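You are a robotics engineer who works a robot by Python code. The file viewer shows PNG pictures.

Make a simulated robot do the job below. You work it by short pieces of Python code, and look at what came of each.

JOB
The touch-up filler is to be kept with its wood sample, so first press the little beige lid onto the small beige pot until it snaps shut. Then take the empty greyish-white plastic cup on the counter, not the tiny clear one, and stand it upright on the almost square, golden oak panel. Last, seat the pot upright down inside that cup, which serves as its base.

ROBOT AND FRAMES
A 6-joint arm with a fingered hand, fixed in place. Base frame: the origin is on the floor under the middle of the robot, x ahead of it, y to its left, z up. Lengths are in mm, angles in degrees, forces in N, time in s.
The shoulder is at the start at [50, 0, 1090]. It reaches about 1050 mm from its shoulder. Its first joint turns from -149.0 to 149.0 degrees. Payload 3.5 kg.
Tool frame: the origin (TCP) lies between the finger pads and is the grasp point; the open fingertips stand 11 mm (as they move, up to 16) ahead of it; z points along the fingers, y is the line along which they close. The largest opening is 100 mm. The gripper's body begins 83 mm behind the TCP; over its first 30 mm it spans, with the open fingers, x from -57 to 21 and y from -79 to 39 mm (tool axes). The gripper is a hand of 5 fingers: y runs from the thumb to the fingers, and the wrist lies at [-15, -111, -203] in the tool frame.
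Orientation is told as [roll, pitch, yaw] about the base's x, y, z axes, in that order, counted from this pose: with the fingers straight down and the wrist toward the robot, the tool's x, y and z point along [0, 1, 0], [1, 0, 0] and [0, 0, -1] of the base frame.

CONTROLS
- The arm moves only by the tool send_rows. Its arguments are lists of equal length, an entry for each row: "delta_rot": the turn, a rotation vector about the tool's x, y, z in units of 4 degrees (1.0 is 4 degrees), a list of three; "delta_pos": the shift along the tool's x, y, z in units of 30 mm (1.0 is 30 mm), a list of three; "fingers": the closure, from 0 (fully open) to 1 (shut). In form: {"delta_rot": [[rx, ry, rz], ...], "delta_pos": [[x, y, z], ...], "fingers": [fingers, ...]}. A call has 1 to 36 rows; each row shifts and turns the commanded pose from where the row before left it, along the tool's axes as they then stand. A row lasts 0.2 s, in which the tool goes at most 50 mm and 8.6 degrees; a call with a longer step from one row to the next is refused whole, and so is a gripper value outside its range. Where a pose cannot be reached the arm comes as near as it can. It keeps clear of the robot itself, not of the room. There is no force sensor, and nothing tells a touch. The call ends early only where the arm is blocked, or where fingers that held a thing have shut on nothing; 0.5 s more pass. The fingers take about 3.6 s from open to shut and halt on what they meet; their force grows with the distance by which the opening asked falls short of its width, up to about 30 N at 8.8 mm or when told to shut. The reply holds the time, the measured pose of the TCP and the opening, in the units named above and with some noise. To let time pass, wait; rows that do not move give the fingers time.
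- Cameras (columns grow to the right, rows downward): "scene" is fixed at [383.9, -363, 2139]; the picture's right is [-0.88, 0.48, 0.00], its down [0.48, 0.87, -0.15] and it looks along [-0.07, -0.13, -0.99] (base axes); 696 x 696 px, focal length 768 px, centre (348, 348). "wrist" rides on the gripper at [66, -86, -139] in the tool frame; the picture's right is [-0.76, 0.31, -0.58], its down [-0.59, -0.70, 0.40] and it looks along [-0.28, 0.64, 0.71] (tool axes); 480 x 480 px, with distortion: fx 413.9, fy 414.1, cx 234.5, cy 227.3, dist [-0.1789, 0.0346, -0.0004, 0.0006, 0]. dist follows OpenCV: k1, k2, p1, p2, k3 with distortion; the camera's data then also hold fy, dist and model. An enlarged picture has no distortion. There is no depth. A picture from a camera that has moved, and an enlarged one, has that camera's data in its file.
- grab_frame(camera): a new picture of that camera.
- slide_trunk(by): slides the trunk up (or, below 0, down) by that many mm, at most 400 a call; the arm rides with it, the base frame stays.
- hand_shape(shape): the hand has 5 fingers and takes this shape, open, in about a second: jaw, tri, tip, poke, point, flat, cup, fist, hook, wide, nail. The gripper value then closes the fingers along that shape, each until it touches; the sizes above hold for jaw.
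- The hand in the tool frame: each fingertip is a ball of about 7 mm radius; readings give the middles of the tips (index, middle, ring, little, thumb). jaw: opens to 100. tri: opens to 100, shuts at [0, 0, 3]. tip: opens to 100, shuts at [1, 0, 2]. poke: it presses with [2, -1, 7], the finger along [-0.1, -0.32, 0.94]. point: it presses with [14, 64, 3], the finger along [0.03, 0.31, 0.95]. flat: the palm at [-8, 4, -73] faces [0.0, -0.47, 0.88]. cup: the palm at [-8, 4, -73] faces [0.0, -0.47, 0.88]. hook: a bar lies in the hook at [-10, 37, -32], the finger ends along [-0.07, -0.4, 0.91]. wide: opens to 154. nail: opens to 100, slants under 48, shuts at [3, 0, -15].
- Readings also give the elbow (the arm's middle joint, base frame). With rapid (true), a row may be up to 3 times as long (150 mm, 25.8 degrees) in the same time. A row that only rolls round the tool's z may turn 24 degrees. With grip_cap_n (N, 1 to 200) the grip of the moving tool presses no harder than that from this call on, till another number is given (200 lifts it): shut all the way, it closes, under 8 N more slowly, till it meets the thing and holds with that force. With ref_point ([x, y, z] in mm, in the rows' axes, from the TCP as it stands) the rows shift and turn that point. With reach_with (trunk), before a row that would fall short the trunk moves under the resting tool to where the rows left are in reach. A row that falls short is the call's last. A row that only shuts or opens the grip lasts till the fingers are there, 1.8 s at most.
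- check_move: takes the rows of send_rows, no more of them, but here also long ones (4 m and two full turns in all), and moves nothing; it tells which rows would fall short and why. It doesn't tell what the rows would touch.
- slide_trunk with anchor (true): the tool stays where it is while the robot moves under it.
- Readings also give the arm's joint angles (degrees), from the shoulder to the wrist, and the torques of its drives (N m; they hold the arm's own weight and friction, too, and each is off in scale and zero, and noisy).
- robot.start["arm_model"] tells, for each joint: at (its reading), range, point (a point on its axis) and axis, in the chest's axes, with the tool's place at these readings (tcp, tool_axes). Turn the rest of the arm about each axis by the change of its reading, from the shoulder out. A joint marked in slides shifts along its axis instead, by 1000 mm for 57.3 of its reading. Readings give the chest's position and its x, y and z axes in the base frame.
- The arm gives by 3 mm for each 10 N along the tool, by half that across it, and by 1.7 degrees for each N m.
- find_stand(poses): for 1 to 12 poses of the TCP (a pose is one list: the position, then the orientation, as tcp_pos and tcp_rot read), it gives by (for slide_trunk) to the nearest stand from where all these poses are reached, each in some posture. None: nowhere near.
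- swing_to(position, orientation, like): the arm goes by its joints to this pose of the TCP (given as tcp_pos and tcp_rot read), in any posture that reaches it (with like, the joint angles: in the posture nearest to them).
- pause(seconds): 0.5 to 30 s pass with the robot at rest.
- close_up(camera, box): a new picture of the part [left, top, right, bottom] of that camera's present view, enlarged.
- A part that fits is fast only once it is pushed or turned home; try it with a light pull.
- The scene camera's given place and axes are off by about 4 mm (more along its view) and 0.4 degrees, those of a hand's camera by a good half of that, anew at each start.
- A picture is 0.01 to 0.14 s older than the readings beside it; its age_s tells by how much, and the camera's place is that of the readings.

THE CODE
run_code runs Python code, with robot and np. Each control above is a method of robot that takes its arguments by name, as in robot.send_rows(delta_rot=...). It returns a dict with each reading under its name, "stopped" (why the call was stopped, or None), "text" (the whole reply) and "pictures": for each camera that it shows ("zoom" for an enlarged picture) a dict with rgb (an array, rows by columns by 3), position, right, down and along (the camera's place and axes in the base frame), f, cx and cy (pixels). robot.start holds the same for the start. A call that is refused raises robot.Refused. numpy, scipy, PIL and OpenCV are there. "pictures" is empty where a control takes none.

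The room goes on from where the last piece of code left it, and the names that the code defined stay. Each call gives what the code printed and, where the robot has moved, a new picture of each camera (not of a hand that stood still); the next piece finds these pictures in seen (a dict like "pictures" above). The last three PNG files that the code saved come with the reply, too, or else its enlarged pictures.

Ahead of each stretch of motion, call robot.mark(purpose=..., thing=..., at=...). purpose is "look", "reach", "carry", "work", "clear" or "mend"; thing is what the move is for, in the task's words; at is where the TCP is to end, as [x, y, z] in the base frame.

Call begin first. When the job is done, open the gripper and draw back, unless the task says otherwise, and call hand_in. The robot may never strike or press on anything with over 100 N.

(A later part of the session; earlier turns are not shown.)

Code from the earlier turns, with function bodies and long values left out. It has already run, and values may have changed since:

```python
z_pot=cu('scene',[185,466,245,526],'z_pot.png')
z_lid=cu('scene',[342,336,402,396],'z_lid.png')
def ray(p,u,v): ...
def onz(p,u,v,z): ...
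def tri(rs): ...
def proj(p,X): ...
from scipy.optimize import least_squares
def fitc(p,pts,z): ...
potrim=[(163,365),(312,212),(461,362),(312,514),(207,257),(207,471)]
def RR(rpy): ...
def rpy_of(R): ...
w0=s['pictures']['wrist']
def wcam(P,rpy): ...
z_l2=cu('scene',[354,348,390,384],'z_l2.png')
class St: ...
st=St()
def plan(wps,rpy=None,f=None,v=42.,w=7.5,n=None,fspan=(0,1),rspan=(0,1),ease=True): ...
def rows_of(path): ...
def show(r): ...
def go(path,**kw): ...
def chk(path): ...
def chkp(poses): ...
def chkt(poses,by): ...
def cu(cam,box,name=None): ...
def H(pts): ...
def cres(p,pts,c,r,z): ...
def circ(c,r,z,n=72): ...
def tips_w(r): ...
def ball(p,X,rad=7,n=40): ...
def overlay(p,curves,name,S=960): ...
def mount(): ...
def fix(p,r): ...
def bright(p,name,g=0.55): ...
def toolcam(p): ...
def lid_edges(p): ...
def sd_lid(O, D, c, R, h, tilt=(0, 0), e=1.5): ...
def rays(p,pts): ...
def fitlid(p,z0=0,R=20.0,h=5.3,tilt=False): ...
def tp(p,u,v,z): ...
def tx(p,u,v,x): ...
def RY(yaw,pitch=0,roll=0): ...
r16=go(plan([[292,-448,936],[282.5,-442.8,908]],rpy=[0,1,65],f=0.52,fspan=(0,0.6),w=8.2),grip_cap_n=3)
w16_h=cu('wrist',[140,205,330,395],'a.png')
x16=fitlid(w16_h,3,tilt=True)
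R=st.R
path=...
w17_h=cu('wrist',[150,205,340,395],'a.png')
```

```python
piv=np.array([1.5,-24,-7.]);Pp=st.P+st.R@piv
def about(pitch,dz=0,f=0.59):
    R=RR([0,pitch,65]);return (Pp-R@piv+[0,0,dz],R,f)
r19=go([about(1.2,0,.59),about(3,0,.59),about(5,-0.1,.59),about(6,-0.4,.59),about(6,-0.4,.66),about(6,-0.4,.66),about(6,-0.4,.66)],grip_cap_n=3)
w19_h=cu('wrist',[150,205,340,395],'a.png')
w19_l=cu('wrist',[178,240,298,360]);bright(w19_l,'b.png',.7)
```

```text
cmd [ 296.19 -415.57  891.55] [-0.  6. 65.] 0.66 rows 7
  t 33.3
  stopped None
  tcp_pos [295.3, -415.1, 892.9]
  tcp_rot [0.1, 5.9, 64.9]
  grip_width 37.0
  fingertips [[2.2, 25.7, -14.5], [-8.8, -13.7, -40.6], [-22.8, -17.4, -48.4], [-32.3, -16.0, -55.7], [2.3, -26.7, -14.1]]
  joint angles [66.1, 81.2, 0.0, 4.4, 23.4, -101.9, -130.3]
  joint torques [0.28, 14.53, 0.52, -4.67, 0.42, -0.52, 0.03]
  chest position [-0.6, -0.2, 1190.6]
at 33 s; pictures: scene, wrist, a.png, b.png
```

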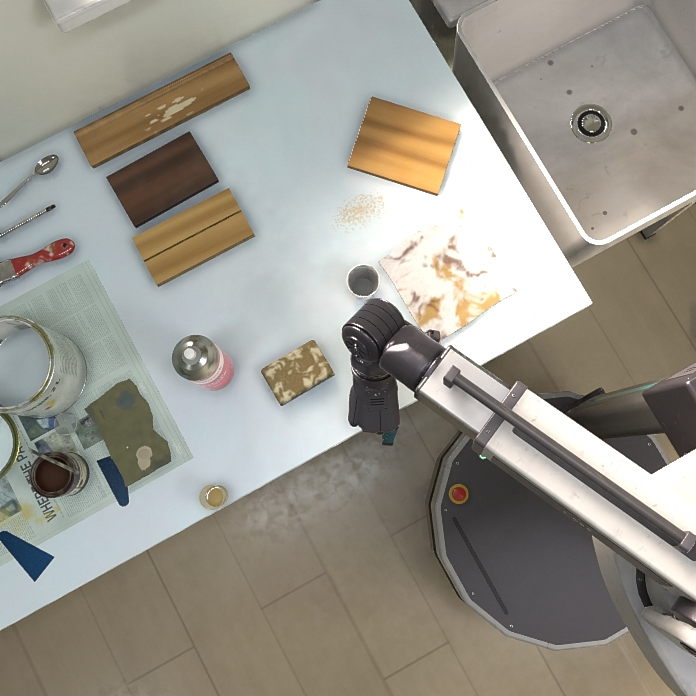

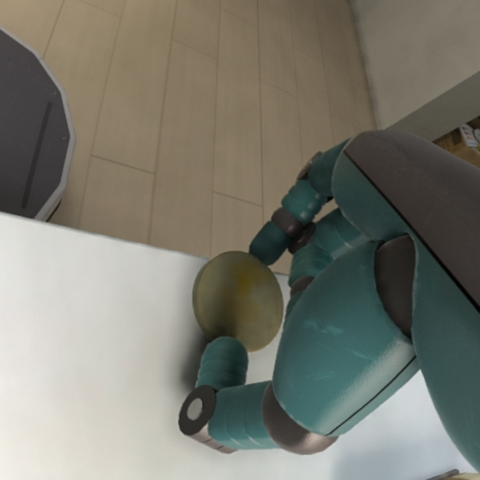

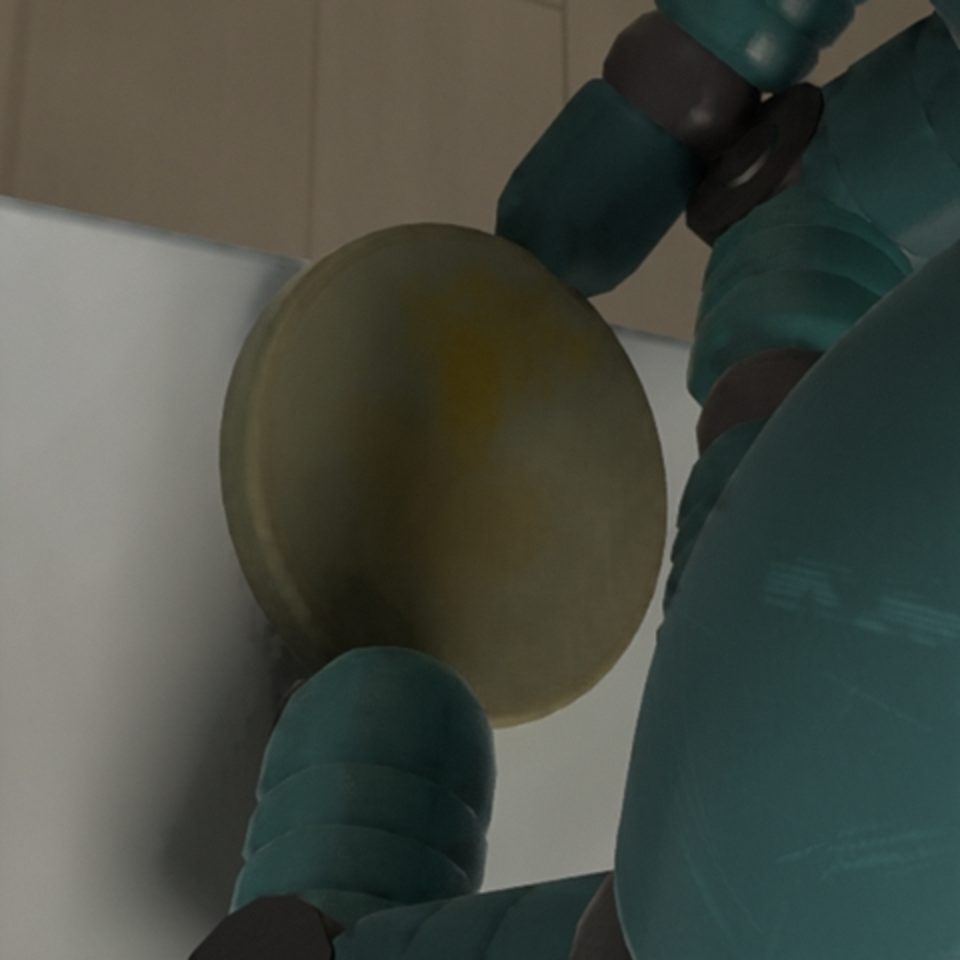

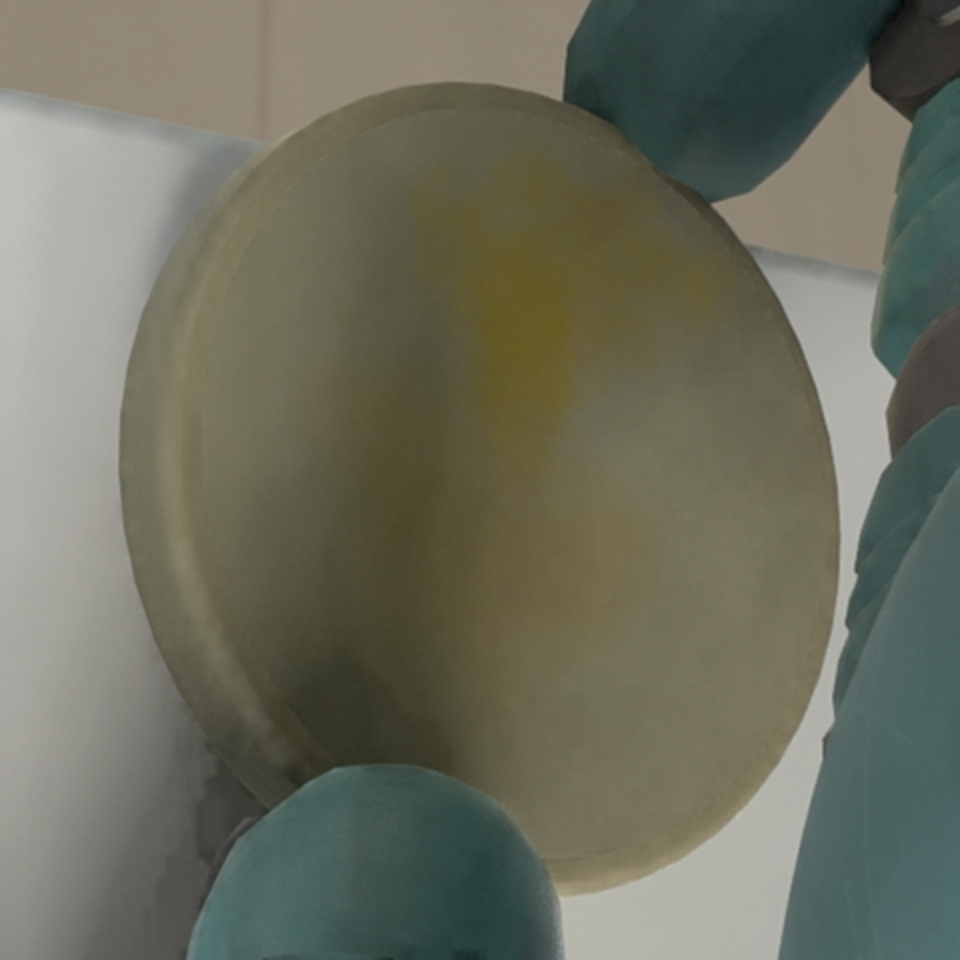

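```python
robot.mark(purpose='carry',thing='little beige lid',at=[590,-419,950])
x0,y0,_=st.P
path=[(np.array(p,float),RR([0,6,y]),.66) for p,y in (([x0,y0,894],65),([x0,y0,898.5],65),([x0+1,y0-3,902.5],65),([x0+6,y0-13,904],61),([x0+16,y0-25,904.5],54),([x0+30,y0-33,905],47),([x0+40,y0-36,905],42))]
r20=go(path)
w20_h=cu('wrist',[150,205,340,395],'a.png')
w20_l=cu('wrist',[178,240,298,360]);bright(w20_l,'b.png',.7)
x20=fitlid(w20_l,-11,tilt=True)
```

```text
cmd [ 336.19 -451.57  905.  ] [ 0.  6. 42.] 0.66 rows 7
  t 35.3
  stopped None
  tcp_pos [336.6, -452.7, 904.6]
  tcp_rot [-0.1, 5.7, 41.8]
  grip_width 37.0
  fingertips [[2.2, 25.7, -14.5], [-8.8, -13.7, -40.6], [-22.8, -17.4, -48.4], [-32.2, -16.4, -54.9], [2.3, -26.7, -14.1]]
  joint angles [66.2, 82.8, 0.0, 5.5, 29.5, -92.8, -109.2]
  joint torques [0.61, 15.95, 0.15, -4.27, 0.56, -0.27, -0.04]
  chest position [-0.6, -0.3, 1190.6]
78 [  1.31  -1.97 -12.18  -5.36  -0.44] res 0.018
at 35 s; pictures: scene, wrist, a.png, b.png
```

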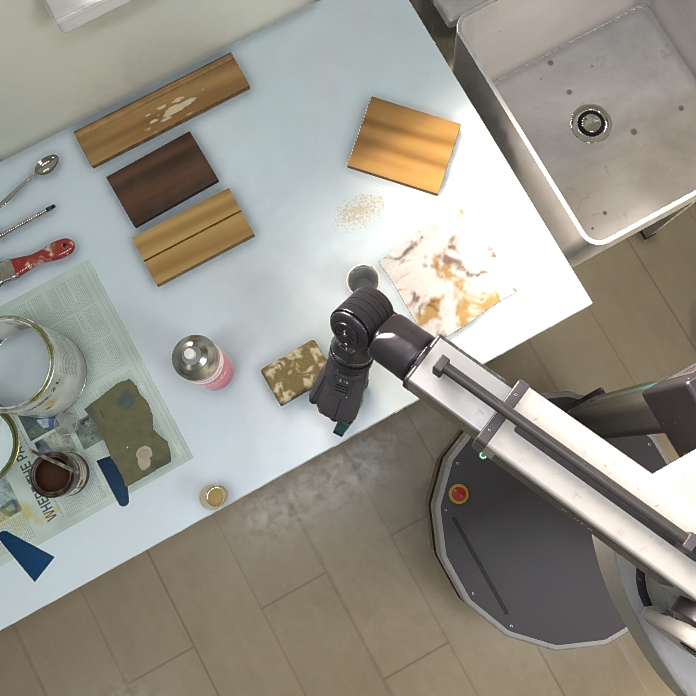

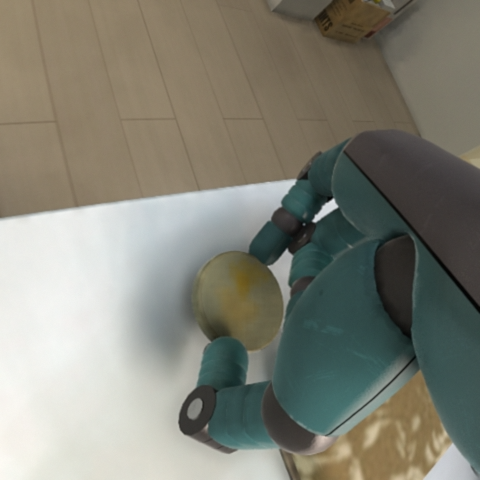

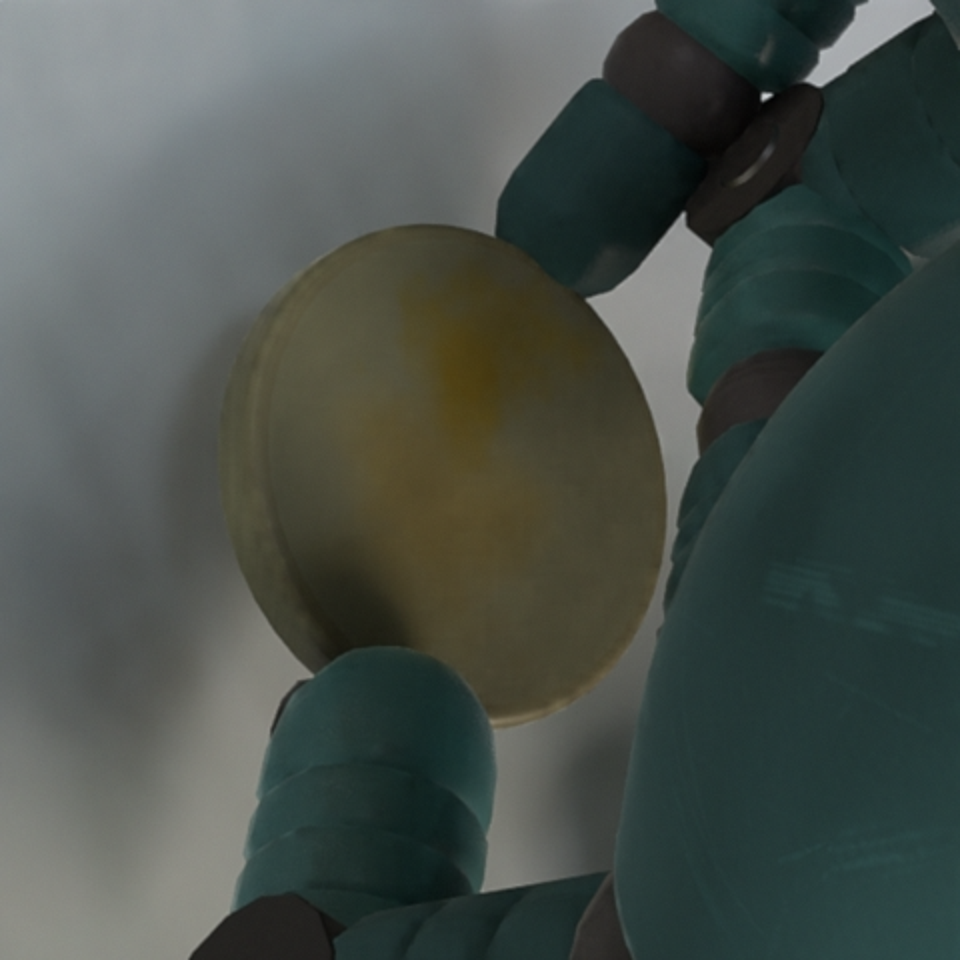

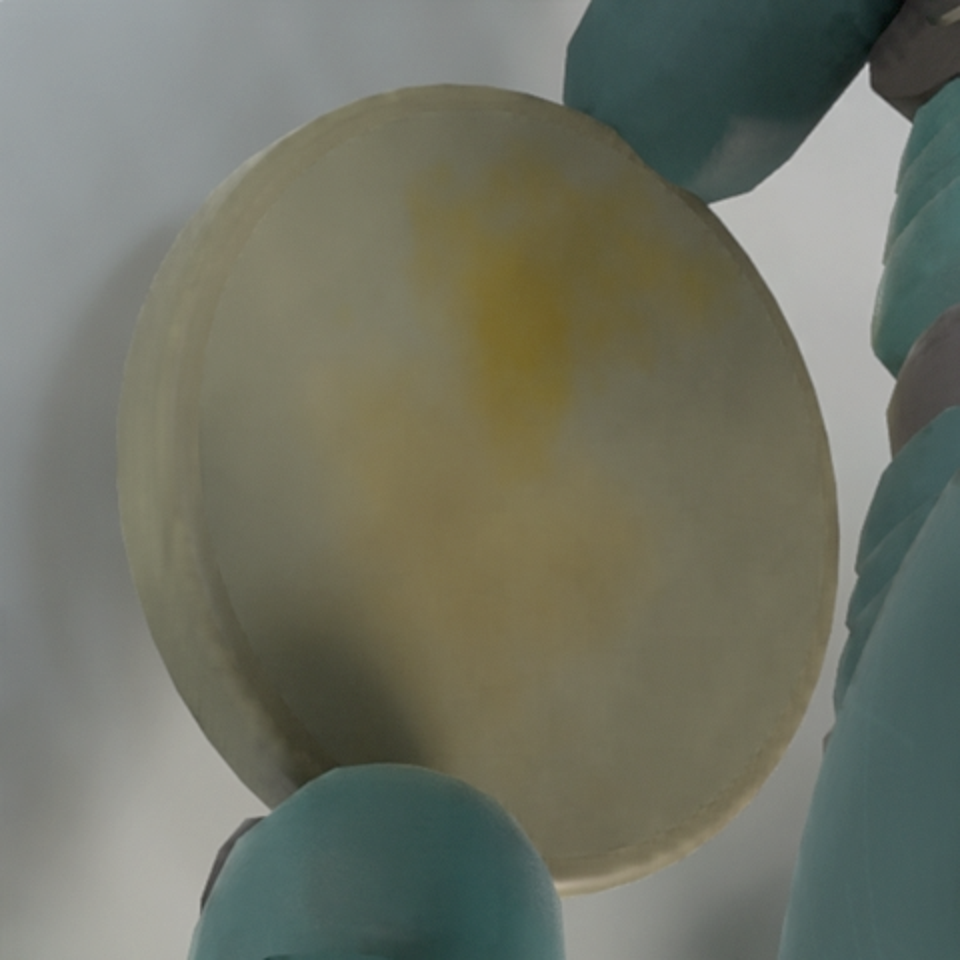

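```python
p=plan([[440,-450,932],[545,-433,968]],rpy=[0.5,5.5,0],v=30,rspan=(0,0.8))
c=robot.check_move(**rows_of(p))['text'];print(c)
def boxat(r,X,hw):
    c=proj(fix(w0,r),X)[0];c=np.clip(c,hw,480-hw);return [int(c[0]-hw),int(c[1]-hw),int(c[0]+hw),int(c[1]+hw)]
if c.startswith('every row'):
    r21=go(p)
    w21_l=cu('wrist',[178,240,298,360]);bright(w21_l,'a.png',.7)
    w21_p=cu('wrist',boxat(r21,[590,-419,935],65),'b.png')
    x21=fitlid(w21_l,-11,tilt=True)
```

```text
every row is in reach
fingertips at the last pose, as now bent (base frame): [[572.0, -432.0, 979.0], [534.0, -443.0, 1009.0], [531.0, -457.0, 1017.0], [534.0, -467.0, 1024.0], [520.0, -432.0, 984.0]]
cmd [ 545. -433.  968.] [0.5 5.5 0. ] 0.66 rows 10
  t 37.9
  stopped None
  tcp_pos [543.3, -433.8, 968.9]
  tcp_rot [0.5, 5.4, 0.1]
  grip_width 37.0
  fingertips [[2.2, 25.7, -14.5], [-8.8, -13.7, -40.6], [-22.8, -17.4, -48.4], [-33.2, -16.8, -55.0], [2.3, -26.7, -14.1]]
  joint angles [48.1, 89.0, 0.0, 7.1, 25.0, -69.0, -52.9]
  joint torques [0.24, 16.77, 0.24, -1.03, 0.54, 0.44, 0.01]
  chest position [-1.7, -0.4, 1190.2]
70 [  1.37  -2.04 -12.26  -5.19  -0.72] res 0.014
at 38 s; pictures: scene, wrist, a.png, b.png
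```

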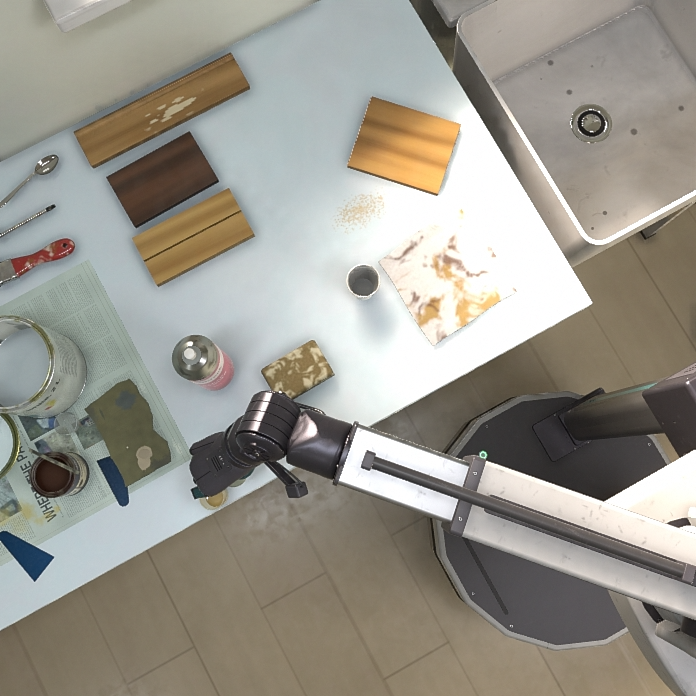

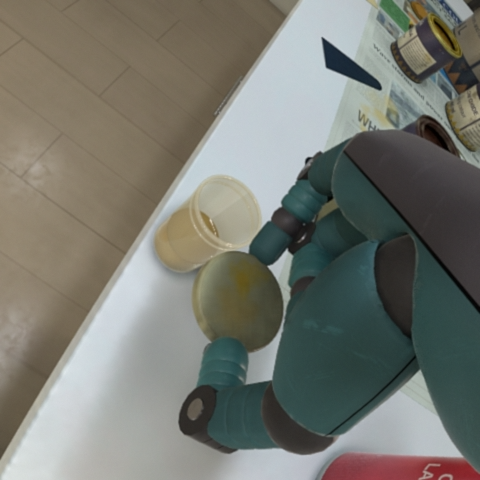

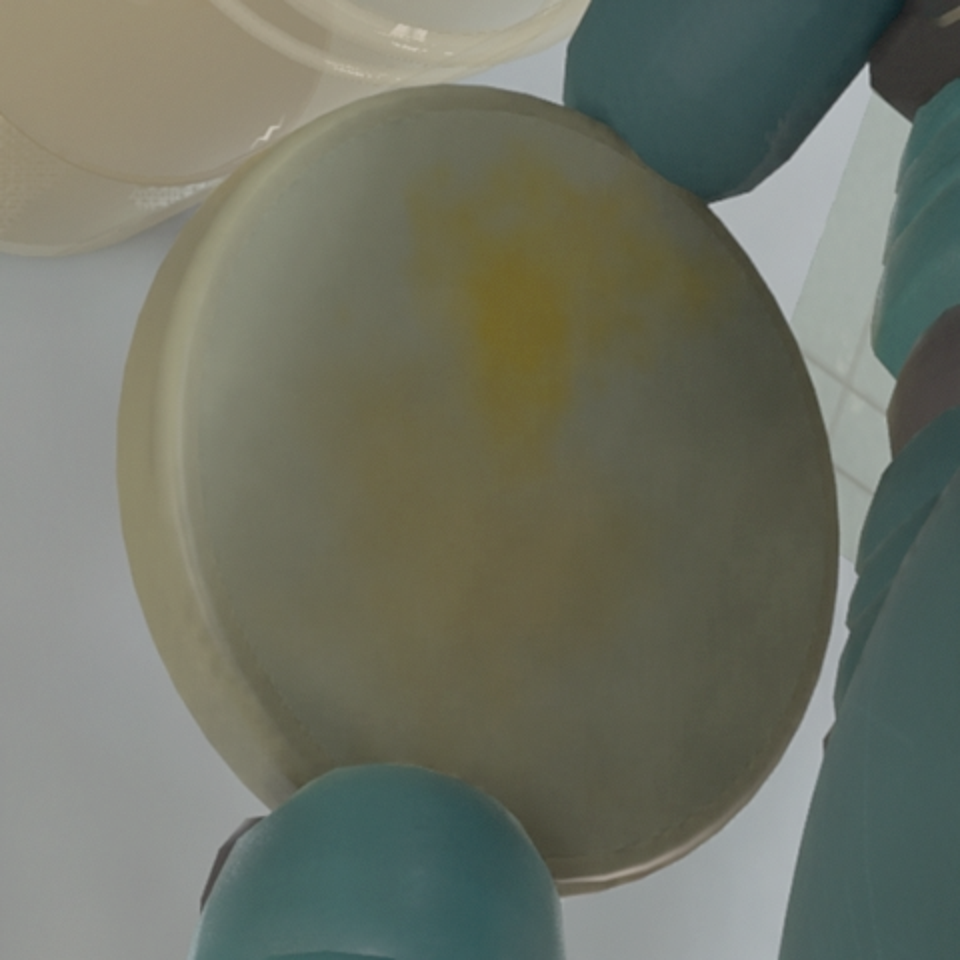

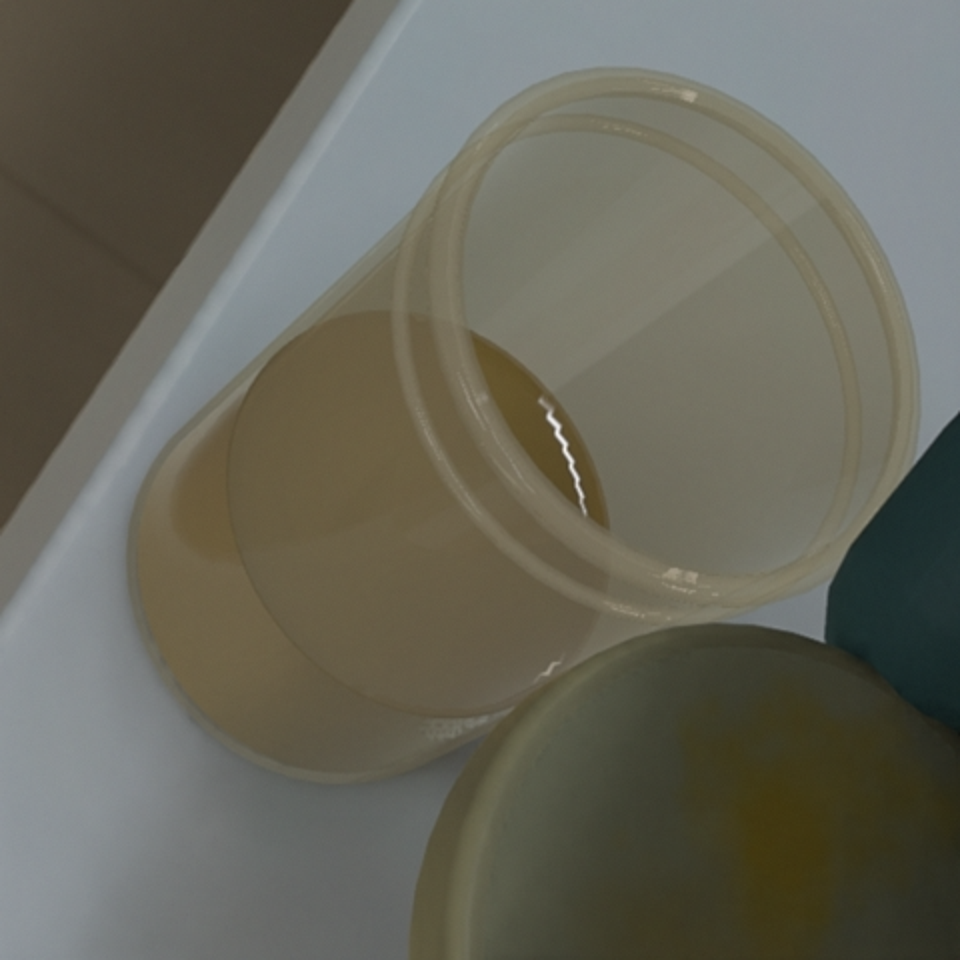

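```python
def rays_w(p,pts): return np.array(p['position'],float),np.array([ray(p,u,v)[1] for u,v in pts])
def d_torus(O,D,c,z,Rm):
    # signed distance of rays to a level circle (+ outside)
    t0=(z-O[2])/D[:,2];X0=O+D*t0[:,None];sg=np.sign(np.linalg.norm(X0[:,:2]-c,axis=1)-Rm)
    t=t0[:,None]+np.linspace(-6,6,241)[None];X=O+D[:,None]*t[...,None]
    return sg*np.hypot(np.linalg.norm(X[...,:2]-c,axis=2)-Rm,X[...,2]-z).min(1)
# lid radius in the scene camera with the same model
for p in (z_lid,z_l2):
    O,D=rays_w(p,lid_edges(p));F=np.diag([1,-1,-1.])
    o=least_squares(lambda x:sd_lid(F@O,D@F,F@np.array([x[0],x[1],901.5]),x[2],5.3),[275,-481,20],loss='soft_l1',f_scale=.1);print('scene lid',o.x)
O,D=rays_w(z_pot,potrim)
for z in (956,959,962):
    o=least_squares(lambda x:d_torus(O,D,x[:2],z,x[2])-1.1,[588,-418,18]);print('scene rim',z,o.x,'outer',o.x[2]+1.1)
ro=H([(620,67),(540,85),(490,118),(750,100),(830,170),(890,270),(920,390),(915,450),(431,290),(445,370),(480,450),(540,530),(610,582),(700,607)])
ri=H([(620,97),(520,132),(465,240),(470,330),(520,445),(590,522),(680,569),(740,575),(810,553),(893,400),(870,290),(820,205),(740,135)])
bo=H([(127,555),(140,630),(190,715),(260,767),(330,785),(400,774),(138,492)])
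r2c=H([(402,310),(425,430),(500,545),(620,610),(590,123),(700,160),(800,260),(853,420)])
q=fix(w21_p,r21)
Oa,Do=rays_w(q,ro);_,Di=rays_w(q,ri);_,Db=rays_w(q,bo);_,D2=rays_w(q,r2c)
for zb in (902,904.5,907):
    f=lambda x:np.r_[d_torus(Oa,Do,x[:2],x[2],x[3])-x[4],d_torus(Oa,Di,x[:2],x[2],x[3])+x[4],d_torus(Oa,Db,x[:2],zb+1,x[5]-1)-1,d_torus(Oa,D2,x[:2],x[6],x[7])]
    o=least_squares(f,[590,-419,960,18.3,1.1,16.5,953,18]);print(zb,o.x,np.abs(o.fun).max().round(2),np.std(o.fun).round(2))
    if zb==904.5: xp=o.x
overlay(q,[circ(xp[:2],xp[3],xp[2]),circ(xp[:2],xp[5],905),circ(xp[:2],xp[7],xp[6])],'a.png')
print('lid underside now',np.array(r21['tcp_pos'])+RR(r21['tcp_rot'])@x21[:3])
s21=cu('scene',[180,450,260,530],'b.png')
```

```text
scene lid [ 274.62 -480.98   20.13]
scene lid [ 274.61 -480.97   20.12]
scene rim 956 [ 588.5  -418.24   18.29] outer 19.38501452425364
scene rim 959 [ 587.98 -418.1    18.24] outer 19.33583378365466
scene rim 962 [ 587.46 -417.96   18.19] outer 19.286653036150746
902 [ 593.24 -419.63  959.53   18.45    1.09   16.99  953.02   18.39] 0.41 0.15
904.5 [ 591.81 -419.04  961.37   18.23    1.07   16.79  954.93   18.17] 0.41 0.15
907 [ 590.38 -418.46  963.2    18.01    1.06   16.6   956.84   17.96] 0.4 0.15
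lid underside now [ 542.42 -432.54  981.31]
at 38 s; pictures: a.png, b.png
```

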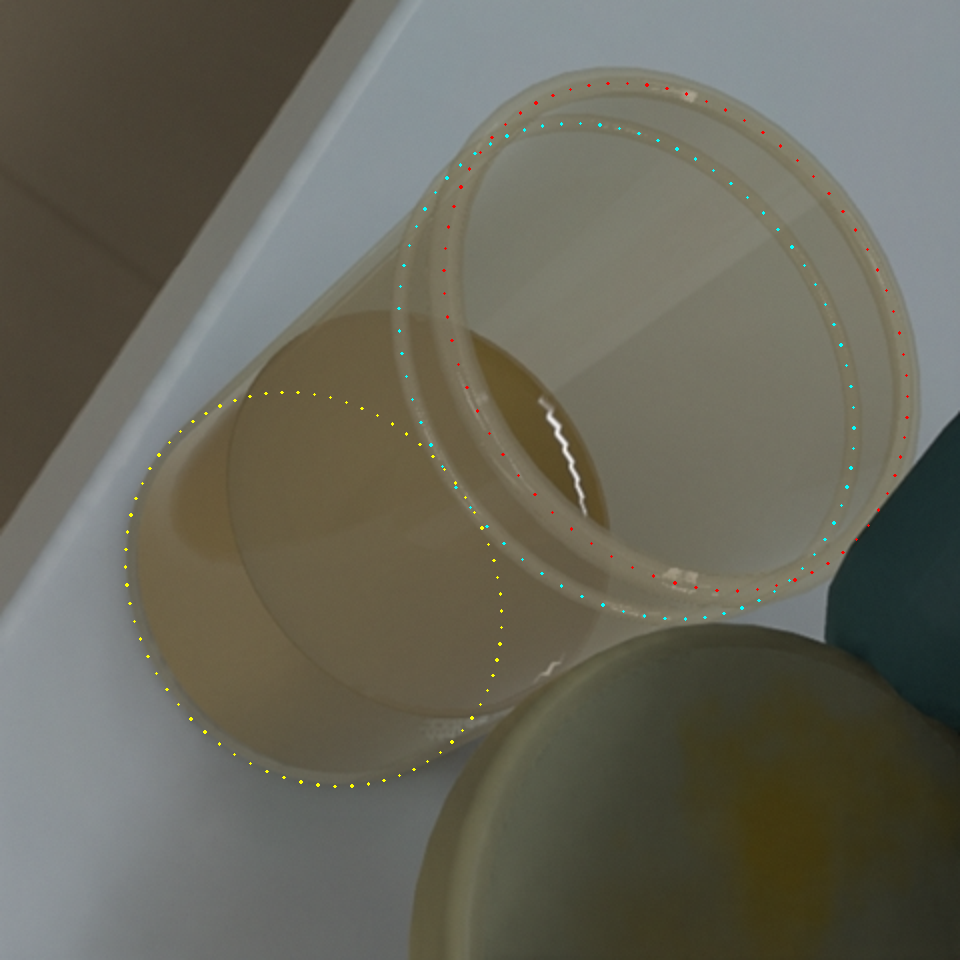

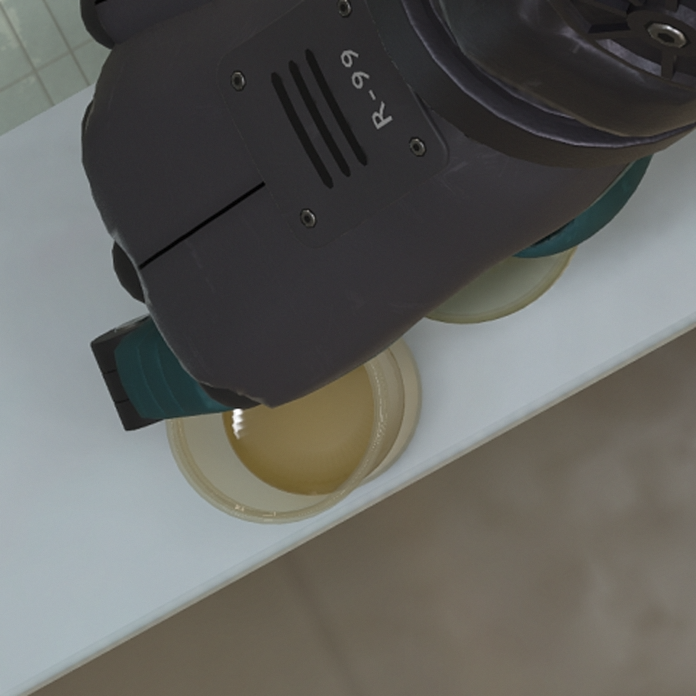

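```python
def scene_lid(p,pts,z):
    O,D=rays_w(p,pts);F=np.diag([1,-1,-1.])
    c0=onz(p,*np.mean(pts,0),z)[:2]+[0,-17]
    o=least_squares(lambda x:sd_lid(F@O,D@F,F@np.array([x[0],x[1],z]),20.12,5.3),c0);return o.x,np.abs(o.fun).max().round(2)
sl21,e=scene_lid(s21,[(430,319),(468,323),(510,315),(545,292),(565,268),(573,250)],977.8)
print('scene delta',np.array([588.0,-418.1])-sl21,e)
d=np.array([48.9,13.7])
if np.linalg.norm(np.array([588.0,-418.1])-sl21-d)<2.5:
    tx_,ty_=st.P[:2]+d
    path=[(np.array(p,float),RR([0.7,5.4,0]),.66) for p in ([553,-430.8,968],[568,-426.6,967],[583,-422.4,965],[tx_-2,ty_-.5,962],[tx_,ty_,958.5],[tx_,ty_,956])]
    r22=go(path)
    w22_l=cu('wrist',[178,240,298,360]);bright(w22_l,'a.png',.7)
    w22_p=cu('wrist',[125,235,295,405],'b.png')
    s22=cu('scene',[180,465,240,525],'c.png')
```

```text
scene delta [47.75 14.46] 0.2
cmd [ 593.9 -419.3  956. ] [ 0.7  5.4 -0. ] 0.66 rows 6
  t 39.5
  stopped None
  tcp_pos [592.7, -419.6, 956.7]
  tcp_rot [0.6, 5.4, 0.1]
  grip_width 37.0
  fingertips [[2.2, 25.7, -14.5], [-8.8, -13.7, -40.6], [-22.8, -17.4, -48.4], [-33.2, -16.8, -55.0], [2.3, -26.7, -14.1]]
  joint angles [44.0, 88.0, 0.0, 8.6, 23.8, -66.3, -49.3]
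  joint torques [-0.05, 17.56, 0.37, -1.88, 0.47, 0.34, 0.07]
  chest position [-1.6, -0.4, 1190.2]
at 40 s; pictures: scene, wrist, a.png, b.png, c.png
```

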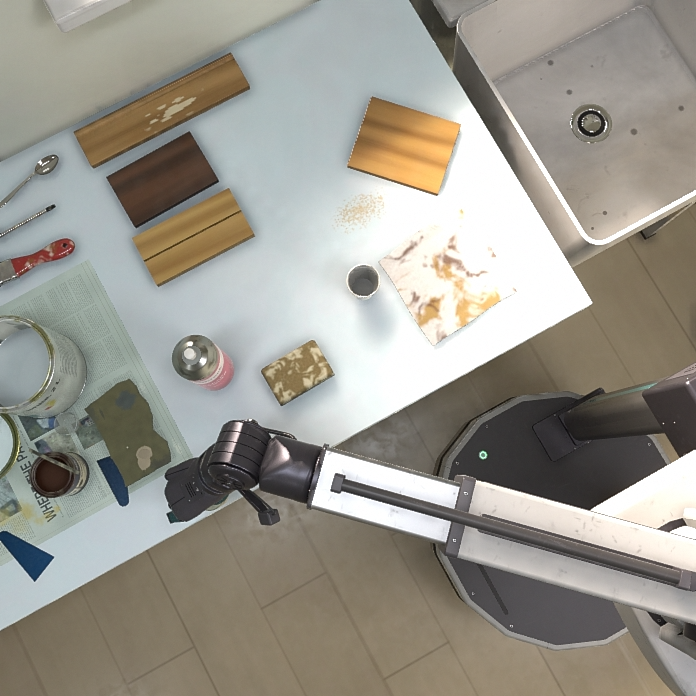

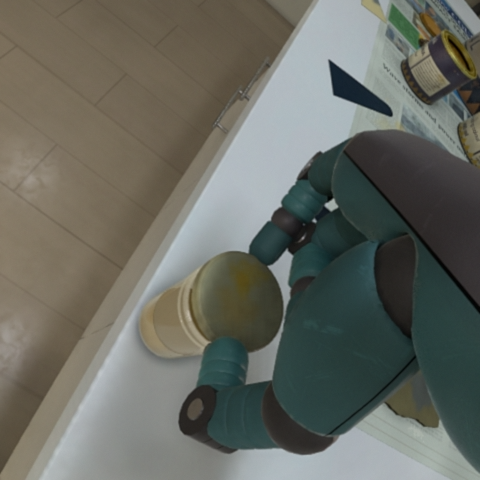

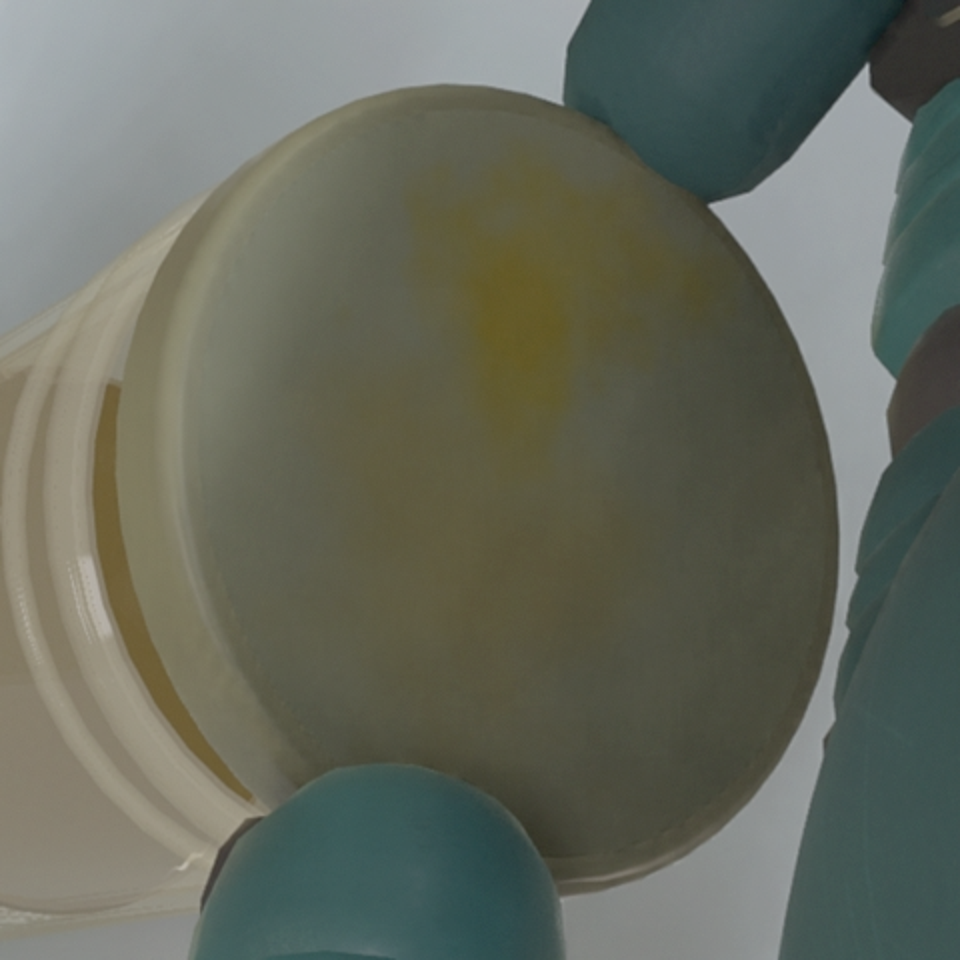

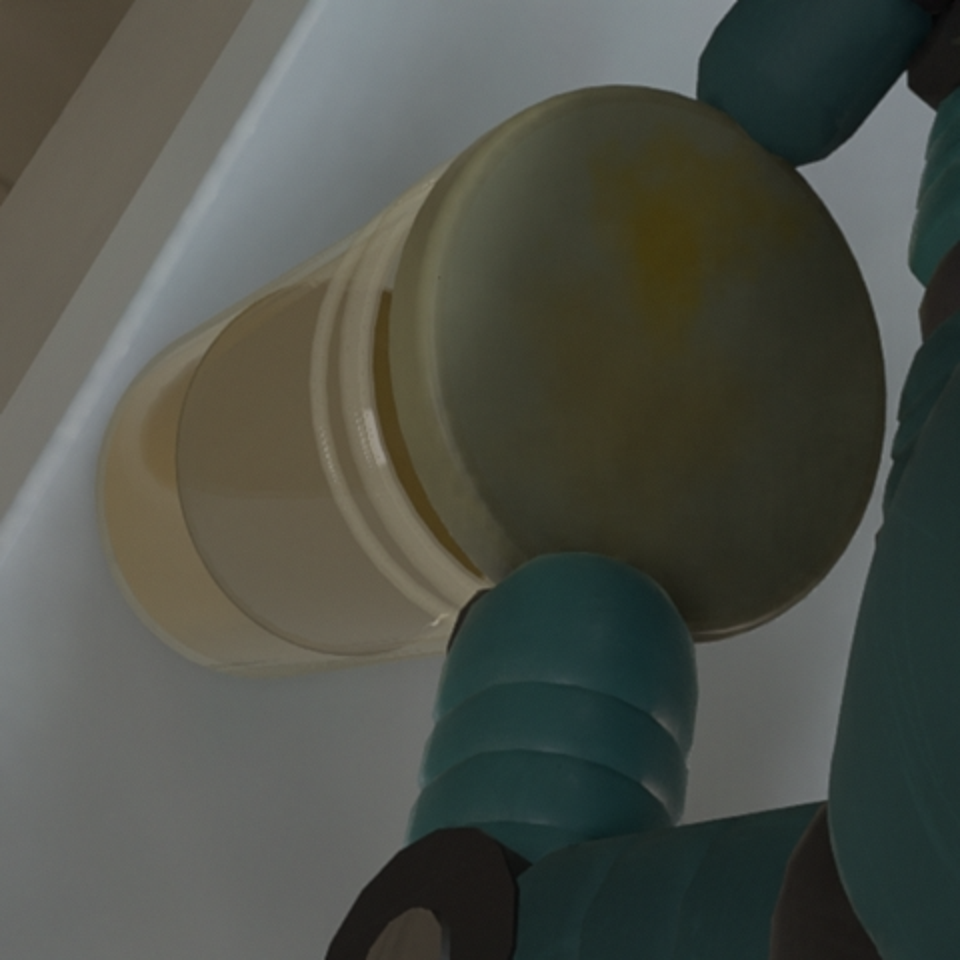

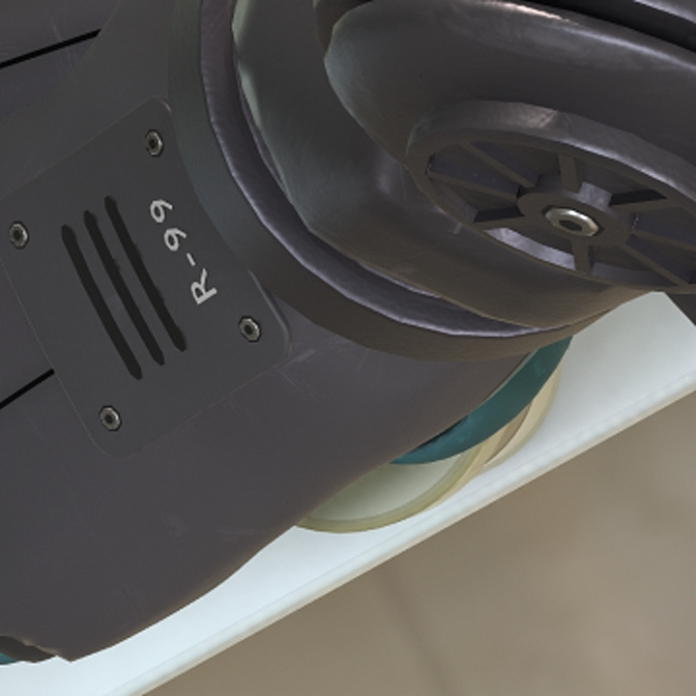

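```python
Rm,rm,Rb,HP,D2z,R2=18.16,1.07,16.73,56.7,6.42,18.10
def potfit(items,x0=(591,-419,962)):
    rs=[(k,)+rays_w(p,H(pts)) for k,p,pts in items]
    def f(x):
        out=[]
        for k,O,D in rs:
            if k=='ro': out+=list(d_torus(O,D,x[:2],x[2],Rm)-rm)
            if k=='ri': out+=list(d_torus(O,D,x[:2],x[2],Rm)+rm)
            if k=='b': out+=list(d_torus(O,D,x[:2],x[2]-HP+1,Rb-1)-1)
            if k=='r2': out+=list(d_torus(O,D,x[:2],x[2]-D2z,R2))
            if k=='liq': out+=list(d_torus(O,D,x[:2],x[2]-LQ[0],LQ[1]))
        return np.array(out)
    o=least_squares(f,x0);print('pot',o.x,np.std(o.fun).round(2));return o.x,f
O,D=rays_w(fix(w21_p,r21),H([(228,480),(250,385),(385,310),(300,333),(245,575),(300,655),(380,705),(460,717),(608,520),(545,392)]))
LQ=least_squares(lambda x:d_torus(O,D,np.array([591.35,-418.85]),962-x[0],x[1]),[38,16]).x;print('liquid',LQ)
ql,qp=fix(w22_l,r22),fix(w22_p,r22)
xp22,f=potfit([('ri',ql,[(93,480),(100,410),(104,575),(135,665),(185,742),(245,797)]),('ro',ql,[(44,490),(58,590),(100,695),(160,775),(55,390)]),('r2',qp,[(318,380),(335,480),(390,575),(335,290)]),('b',qp,[(97,490),(112,570),(160,637),(215,670),(112,415),(150,365)]),('liq',qp,[(176,460),(200,365),(260,300),(195,550),(250,620),(320,652),(380,654)])])
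L=np.array(r22['tcp_pos'])+RR(r22['tcp_rot'])@x21[:3];print('lid',L,'delta',xp22-L)
for z in (961,962,963):
    o=least_squares(lambda x:f([x[0],x[1],z]),xp22[:2]);print(z,o.x-L[:2],np.std(o.fun).round(3))
sl22,e=scene_lid(s22,[(297,525),(325,531),(355,532),(395,523),(430,506),(462,477),(480,445)],965.6)
print('scene delta',np.array([588.0,-418.1])-sl22,e)
overlay(qp,[circ(xp22[:2],Rm,xp22[2]),circ(xp22[:2],Rb,xp22[2]-HP+.5),circ(xp22[:2],R2,xp22[2]-D2z),circ(xp22[:2],LQ[1],xp22[2]-LQ[0])],'a.png')
overlay(s22,[circ([588,-418.1],20.12,965.6),circ([588,-418.1],18.5,971)],'b.png')
```

```text
liquid [37.73 16.43]
pot [ 591.43 -417.55  962.57] 0.13
lid [ 591.82 -418.36  969.11] delta [-0.39  0.82 -6.55]
961 [0.16 0.33] 0.153
962 [-0.19  0.64] 0.13
963 [-0.55  0.95] 0.128
scene delta [-1.3  1.3] 0.37
at 40 s; pictures: a.png, b.png
```

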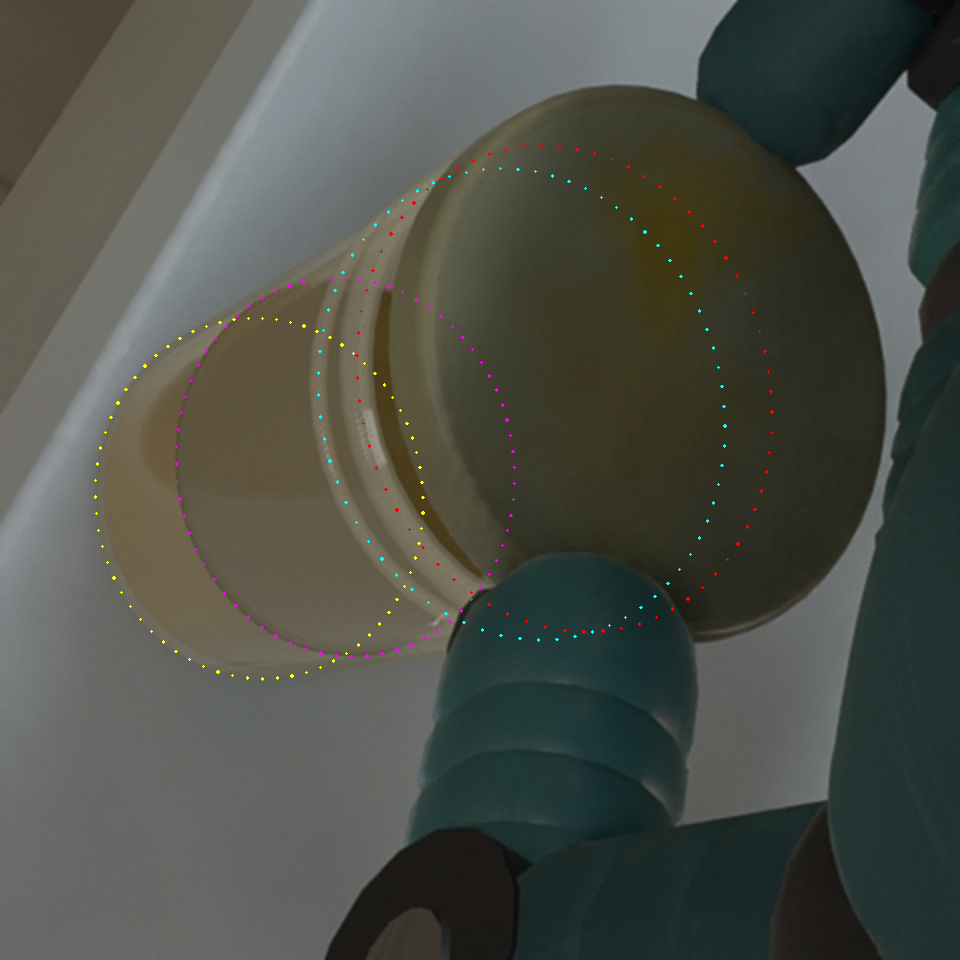

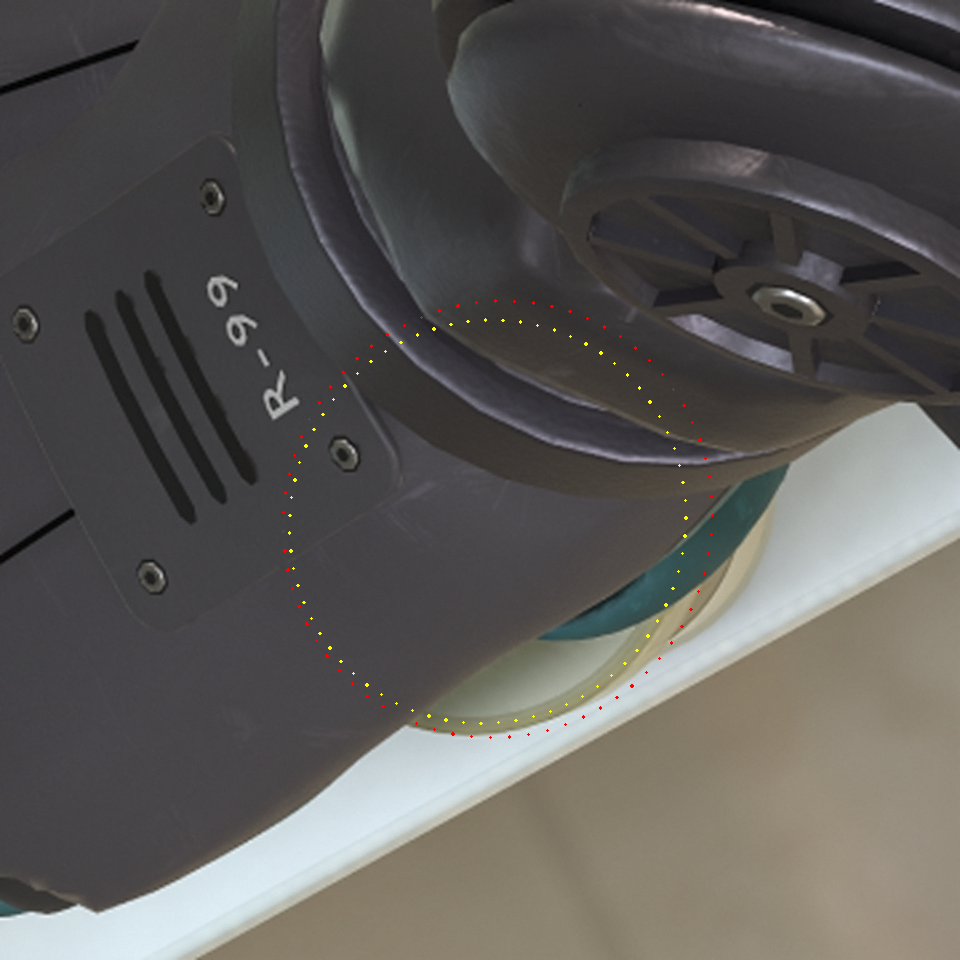

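```python
robot.mark(purpose='carry',thing='little beige lid',at=[592,-418.5,950])
X,Y=593.0,-418.15
r23=go([(np.array([X,Y,z]),st.R,.66) for z in (954,951.5,950.2,949.3)])
w23_l=cu('wrist',[168,240,298,370]);bright(w23_l,'a.png',.7)
w23_p=cu('wrist',[125,235,295,405],'b.png')
s23=cu('scene',[180,465,240,525]);overlay(s23,[circ([588,-418.1],20.12,959)],'c.png')
x23=fitlid(w23_l,-11,tilt=True)
```

```text
cmd [ 593.   -418.15  949.3 ] [ 0.7  5.4 -0. ] 0.66 rows 4
  t 40.9
  stopped None
  tcp_pos [591.5, -419.4, 949.5]
  tcp_rot [0.6, 5.4, 0.1]
  grip_width 37.0
  fingertips [[2.2, 25.7, -14.5], [-8.8, -13.7, -40.6], [-22.8, -17.4, -48.4], [-33.2, -16.8, -55.0], [2.3, -26.7, -14.1]]
  joint angles [44.0, 87.4, 0.0, 8.5, 23.9, -65.7, -49.6]
  joint torques [-0.21, 17.74, 0.39, -1.65, 0.38, 0.48, 0.02]
  chest position [-1.6, -0.4, 1190.2]
70 [  1.33  -2.   -12.22  -5.15  -0.8 ] res 0.021
at 41 s; pictures: scene, wrist, a.png, b.png, c.png
```

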